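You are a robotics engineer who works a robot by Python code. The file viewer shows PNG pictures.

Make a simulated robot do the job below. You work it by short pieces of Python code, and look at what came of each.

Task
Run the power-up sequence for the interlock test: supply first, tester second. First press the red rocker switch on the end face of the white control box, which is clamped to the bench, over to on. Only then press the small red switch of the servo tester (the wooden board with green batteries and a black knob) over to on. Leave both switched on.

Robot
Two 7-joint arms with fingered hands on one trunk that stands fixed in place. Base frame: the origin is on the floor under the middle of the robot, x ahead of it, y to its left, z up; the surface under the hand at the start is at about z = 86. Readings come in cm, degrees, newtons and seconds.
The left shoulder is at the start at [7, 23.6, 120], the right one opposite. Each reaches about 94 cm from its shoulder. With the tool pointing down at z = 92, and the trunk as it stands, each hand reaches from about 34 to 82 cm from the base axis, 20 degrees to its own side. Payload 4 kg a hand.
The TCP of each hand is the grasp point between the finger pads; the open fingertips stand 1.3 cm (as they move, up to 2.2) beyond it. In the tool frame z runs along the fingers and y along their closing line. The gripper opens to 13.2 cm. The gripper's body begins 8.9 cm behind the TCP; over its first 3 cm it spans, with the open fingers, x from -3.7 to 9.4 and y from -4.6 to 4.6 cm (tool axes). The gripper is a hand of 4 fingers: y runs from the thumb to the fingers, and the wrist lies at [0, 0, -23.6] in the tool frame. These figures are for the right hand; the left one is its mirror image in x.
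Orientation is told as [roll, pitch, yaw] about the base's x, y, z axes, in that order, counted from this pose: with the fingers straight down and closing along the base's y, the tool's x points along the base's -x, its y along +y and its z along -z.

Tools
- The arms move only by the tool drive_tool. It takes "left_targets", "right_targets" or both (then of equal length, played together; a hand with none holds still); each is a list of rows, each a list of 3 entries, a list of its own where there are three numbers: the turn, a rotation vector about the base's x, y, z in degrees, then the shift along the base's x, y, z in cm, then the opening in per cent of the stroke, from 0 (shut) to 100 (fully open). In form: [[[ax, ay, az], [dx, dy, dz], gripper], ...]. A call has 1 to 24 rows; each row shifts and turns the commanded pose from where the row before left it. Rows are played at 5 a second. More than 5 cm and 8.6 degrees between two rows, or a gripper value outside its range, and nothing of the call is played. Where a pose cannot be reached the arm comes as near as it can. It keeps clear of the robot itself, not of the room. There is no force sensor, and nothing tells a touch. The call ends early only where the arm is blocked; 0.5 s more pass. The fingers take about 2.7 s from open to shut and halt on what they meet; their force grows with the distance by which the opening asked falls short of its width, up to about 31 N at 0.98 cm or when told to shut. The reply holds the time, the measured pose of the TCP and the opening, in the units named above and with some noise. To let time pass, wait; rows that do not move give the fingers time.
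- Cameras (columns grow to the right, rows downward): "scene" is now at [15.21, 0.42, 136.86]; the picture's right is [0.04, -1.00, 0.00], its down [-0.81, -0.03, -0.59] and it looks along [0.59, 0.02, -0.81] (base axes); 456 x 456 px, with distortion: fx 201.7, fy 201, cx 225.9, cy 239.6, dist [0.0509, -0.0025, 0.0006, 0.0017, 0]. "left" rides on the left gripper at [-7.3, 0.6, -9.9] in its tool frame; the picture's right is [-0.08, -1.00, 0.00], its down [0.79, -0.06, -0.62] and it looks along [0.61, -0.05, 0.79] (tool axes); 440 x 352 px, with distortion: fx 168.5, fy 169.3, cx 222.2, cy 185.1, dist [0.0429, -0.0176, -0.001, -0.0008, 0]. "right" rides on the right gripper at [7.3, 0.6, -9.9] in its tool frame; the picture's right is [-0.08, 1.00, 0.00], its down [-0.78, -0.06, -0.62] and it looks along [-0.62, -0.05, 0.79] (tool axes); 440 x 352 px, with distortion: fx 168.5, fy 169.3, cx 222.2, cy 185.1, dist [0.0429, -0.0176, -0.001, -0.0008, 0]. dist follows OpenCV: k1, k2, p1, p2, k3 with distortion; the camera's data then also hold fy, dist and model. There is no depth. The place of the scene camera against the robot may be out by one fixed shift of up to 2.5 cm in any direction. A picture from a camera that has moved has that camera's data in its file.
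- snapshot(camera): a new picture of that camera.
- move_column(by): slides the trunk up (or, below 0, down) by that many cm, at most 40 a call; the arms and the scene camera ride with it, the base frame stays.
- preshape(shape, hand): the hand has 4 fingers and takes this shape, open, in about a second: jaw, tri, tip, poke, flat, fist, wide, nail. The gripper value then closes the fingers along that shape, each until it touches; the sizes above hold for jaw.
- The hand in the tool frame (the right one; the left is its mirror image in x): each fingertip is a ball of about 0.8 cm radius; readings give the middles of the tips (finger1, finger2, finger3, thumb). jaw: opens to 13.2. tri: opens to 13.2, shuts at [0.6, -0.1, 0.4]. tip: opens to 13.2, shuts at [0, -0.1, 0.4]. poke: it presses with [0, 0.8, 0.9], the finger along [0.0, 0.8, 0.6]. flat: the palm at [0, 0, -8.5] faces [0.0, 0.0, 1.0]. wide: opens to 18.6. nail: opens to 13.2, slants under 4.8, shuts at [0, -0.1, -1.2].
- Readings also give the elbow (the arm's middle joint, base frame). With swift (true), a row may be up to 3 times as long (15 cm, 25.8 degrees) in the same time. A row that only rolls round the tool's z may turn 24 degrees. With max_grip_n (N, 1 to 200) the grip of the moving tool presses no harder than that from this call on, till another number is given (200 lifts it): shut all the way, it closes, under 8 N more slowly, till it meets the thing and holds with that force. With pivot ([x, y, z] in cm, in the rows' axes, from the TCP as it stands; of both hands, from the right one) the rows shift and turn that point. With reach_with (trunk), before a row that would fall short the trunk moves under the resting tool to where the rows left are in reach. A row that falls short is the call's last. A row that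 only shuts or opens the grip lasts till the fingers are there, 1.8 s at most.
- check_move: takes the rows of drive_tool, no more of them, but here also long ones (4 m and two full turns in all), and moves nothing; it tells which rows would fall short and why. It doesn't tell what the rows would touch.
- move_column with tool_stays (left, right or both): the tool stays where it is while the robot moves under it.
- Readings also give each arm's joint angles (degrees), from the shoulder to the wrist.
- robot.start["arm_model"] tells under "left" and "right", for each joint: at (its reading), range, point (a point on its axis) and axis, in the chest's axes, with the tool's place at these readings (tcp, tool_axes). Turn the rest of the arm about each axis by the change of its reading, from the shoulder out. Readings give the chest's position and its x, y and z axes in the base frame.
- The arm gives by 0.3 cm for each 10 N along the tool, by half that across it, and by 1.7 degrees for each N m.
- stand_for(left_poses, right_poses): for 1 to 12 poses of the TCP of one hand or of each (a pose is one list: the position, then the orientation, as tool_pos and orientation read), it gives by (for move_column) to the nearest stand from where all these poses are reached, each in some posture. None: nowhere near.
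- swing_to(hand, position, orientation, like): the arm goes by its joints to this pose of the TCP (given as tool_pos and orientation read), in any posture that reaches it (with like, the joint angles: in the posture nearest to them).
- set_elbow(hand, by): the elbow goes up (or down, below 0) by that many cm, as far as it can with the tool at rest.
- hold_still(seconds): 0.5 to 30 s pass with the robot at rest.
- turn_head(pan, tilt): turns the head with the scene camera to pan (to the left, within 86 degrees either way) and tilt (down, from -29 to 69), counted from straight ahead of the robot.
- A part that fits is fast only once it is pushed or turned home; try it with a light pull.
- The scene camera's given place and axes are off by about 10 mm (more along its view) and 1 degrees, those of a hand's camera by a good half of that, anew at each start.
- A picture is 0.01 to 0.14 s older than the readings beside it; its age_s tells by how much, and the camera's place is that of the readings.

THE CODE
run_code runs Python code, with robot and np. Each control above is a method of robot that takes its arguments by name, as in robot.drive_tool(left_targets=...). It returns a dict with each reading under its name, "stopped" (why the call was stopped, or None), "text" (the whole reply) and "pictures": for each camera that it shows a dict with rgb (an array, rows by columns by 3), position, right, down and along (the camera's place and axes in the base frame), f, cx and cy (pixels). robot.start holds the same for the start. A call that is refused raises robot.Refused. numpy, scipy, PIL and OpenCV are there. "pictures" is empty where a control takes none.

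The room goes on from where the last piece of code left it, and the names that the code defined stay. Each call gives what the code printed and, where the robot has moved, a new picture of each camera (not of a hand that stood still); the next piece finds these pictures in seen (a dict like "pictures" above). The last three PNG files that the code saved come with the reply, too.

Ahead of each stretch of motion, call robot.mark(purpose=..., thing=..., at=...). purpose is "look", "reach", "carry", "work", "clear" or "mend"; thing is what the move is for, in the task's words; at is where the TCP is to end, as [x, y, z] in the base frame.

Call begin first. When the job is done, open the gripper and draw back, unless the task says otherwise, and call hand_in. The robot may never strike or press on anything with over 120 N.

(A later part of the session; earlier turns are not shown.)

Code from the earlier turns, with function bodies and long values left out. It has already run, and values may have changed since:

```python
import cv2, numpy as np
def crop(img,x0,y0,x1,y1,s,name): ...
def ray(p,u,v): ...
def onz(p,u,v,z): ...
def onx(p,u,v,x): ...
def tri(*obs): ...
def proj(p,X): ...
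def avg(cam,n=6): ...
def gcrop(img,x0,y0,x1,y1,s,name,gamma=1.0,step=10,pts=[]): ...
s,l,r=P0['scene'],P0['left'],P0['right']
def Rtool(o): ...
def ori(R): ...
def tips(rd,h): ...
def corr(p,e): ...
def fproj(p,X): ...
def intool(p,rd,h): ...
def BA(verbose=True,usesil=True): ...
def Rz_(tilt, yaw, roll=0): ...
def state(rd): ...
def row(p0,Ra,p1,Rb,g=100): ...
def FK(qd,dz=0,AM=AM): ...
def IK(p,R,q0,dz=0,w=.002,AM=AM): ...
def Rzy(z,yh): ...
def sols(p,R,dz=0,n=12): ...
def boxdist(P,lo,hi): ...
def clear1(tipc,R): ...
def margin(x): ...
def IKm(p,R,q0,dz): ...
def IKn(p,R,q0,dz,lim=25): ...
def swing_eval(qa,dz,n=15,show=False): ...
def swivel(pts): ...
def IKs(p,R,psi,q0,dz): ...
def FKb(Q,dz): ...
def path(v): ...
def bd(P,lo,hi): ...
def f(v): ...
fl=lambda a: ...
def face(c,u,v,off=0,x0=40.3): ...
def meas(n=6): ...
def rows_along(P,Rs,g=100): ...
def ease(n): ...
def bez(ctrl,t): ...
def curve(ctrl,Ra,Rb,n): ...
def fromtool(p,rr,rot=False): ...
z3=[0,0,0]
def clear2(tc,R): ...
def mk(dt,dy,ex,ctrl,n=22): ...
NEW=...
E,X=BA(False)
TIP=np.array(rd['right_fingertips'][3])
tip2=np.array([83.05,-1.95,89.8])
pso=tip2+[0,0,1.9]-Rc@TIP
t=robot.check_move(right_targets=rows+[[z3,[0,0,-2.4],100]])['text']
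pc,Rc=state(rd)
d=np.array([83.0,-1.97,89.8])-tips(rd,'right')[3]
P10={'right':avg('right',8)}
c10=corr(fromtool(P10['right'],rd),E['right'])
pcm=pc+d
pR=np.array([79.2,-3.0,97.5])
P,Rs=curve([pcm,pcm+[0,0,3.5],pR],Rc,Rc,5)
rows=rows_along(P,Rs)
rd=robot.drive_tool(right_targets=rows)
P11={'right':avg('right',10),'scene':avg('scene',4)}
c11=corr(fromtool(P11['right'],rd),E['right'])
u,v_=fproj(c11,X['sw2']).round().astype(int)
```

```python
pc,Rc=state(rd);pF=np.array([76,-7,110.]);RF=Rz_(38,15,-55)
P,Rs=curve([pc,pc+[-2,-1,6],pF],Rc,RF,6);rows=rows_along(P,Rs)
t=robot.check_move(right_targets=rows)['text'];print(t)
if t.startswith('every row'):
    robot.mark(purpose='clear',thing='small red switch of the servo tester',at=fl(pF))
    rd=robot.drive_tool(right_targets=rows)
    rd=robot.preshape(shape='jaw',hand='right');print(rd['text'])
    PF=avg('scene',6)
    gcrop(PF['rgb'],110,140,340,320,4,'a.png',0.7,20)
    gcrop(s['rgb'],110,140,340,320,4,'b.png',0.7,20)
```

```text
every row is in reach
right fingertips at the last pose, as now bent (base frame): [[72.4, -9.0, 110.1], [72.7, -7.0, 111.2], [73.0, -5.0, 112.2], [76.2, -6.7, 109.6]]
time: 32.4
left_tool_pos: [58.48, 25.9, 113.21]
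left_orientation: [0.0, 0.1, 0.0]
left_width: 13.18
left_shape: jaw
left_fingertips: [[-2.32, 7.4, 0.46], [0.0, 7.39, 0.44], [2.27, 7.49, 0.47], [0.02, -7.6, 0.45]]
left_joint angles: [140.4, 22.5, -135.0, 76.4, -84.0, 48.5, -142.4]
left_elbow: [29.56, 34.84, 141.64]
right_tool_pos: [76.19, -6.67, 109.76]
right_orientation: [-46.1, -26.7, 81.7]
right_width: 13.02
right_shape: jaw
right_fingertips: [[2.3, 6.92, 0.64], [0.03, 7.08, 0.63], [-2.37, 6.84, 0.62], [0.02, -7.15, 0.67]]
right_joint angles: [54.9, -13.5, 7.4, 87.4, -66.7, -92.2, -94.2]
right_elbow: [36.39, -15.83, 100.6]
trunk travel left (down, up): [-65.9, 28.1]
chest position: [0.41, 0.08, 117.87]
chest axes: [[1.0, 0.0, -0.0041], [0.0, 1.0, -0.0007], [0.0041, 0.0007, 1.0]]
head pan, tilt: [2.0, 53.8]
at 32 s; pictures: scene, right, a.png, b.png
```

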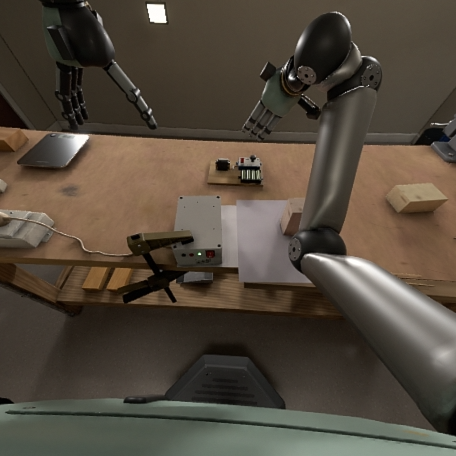

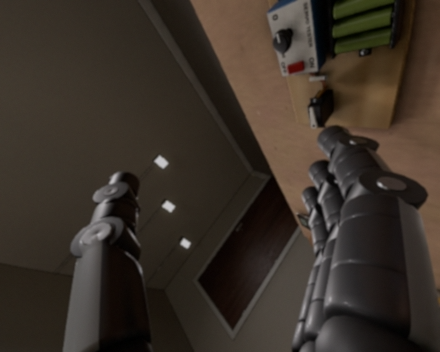

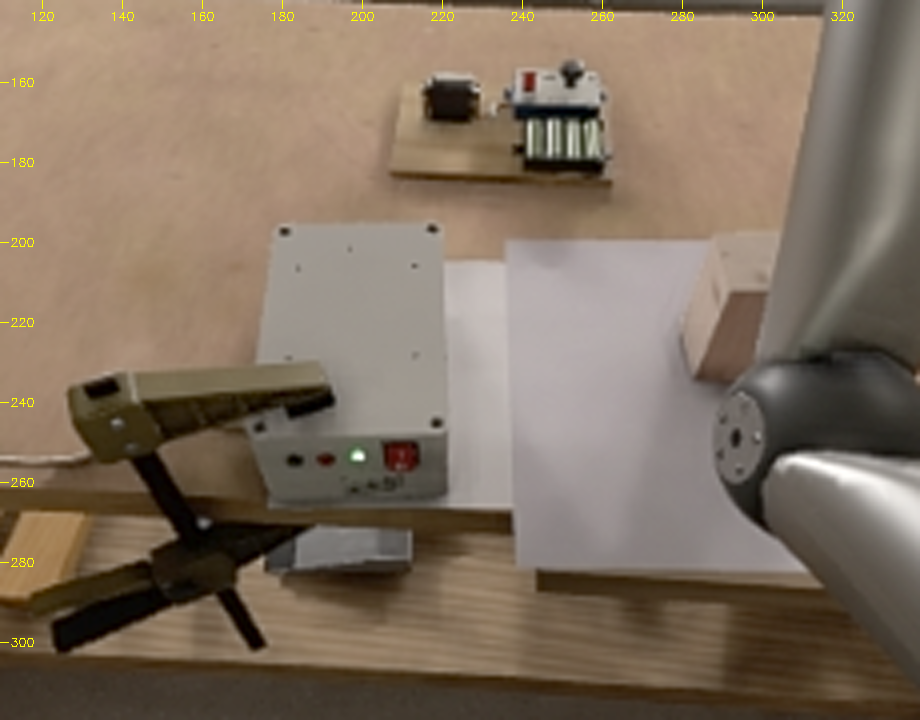

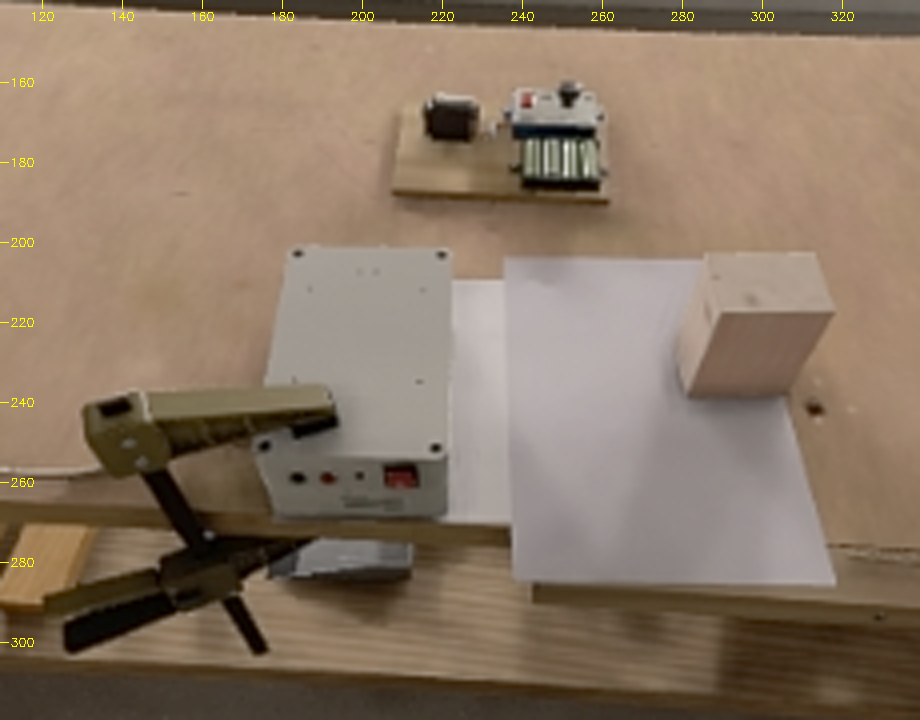

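Request:
hand_in()

```text
Handed in.
```

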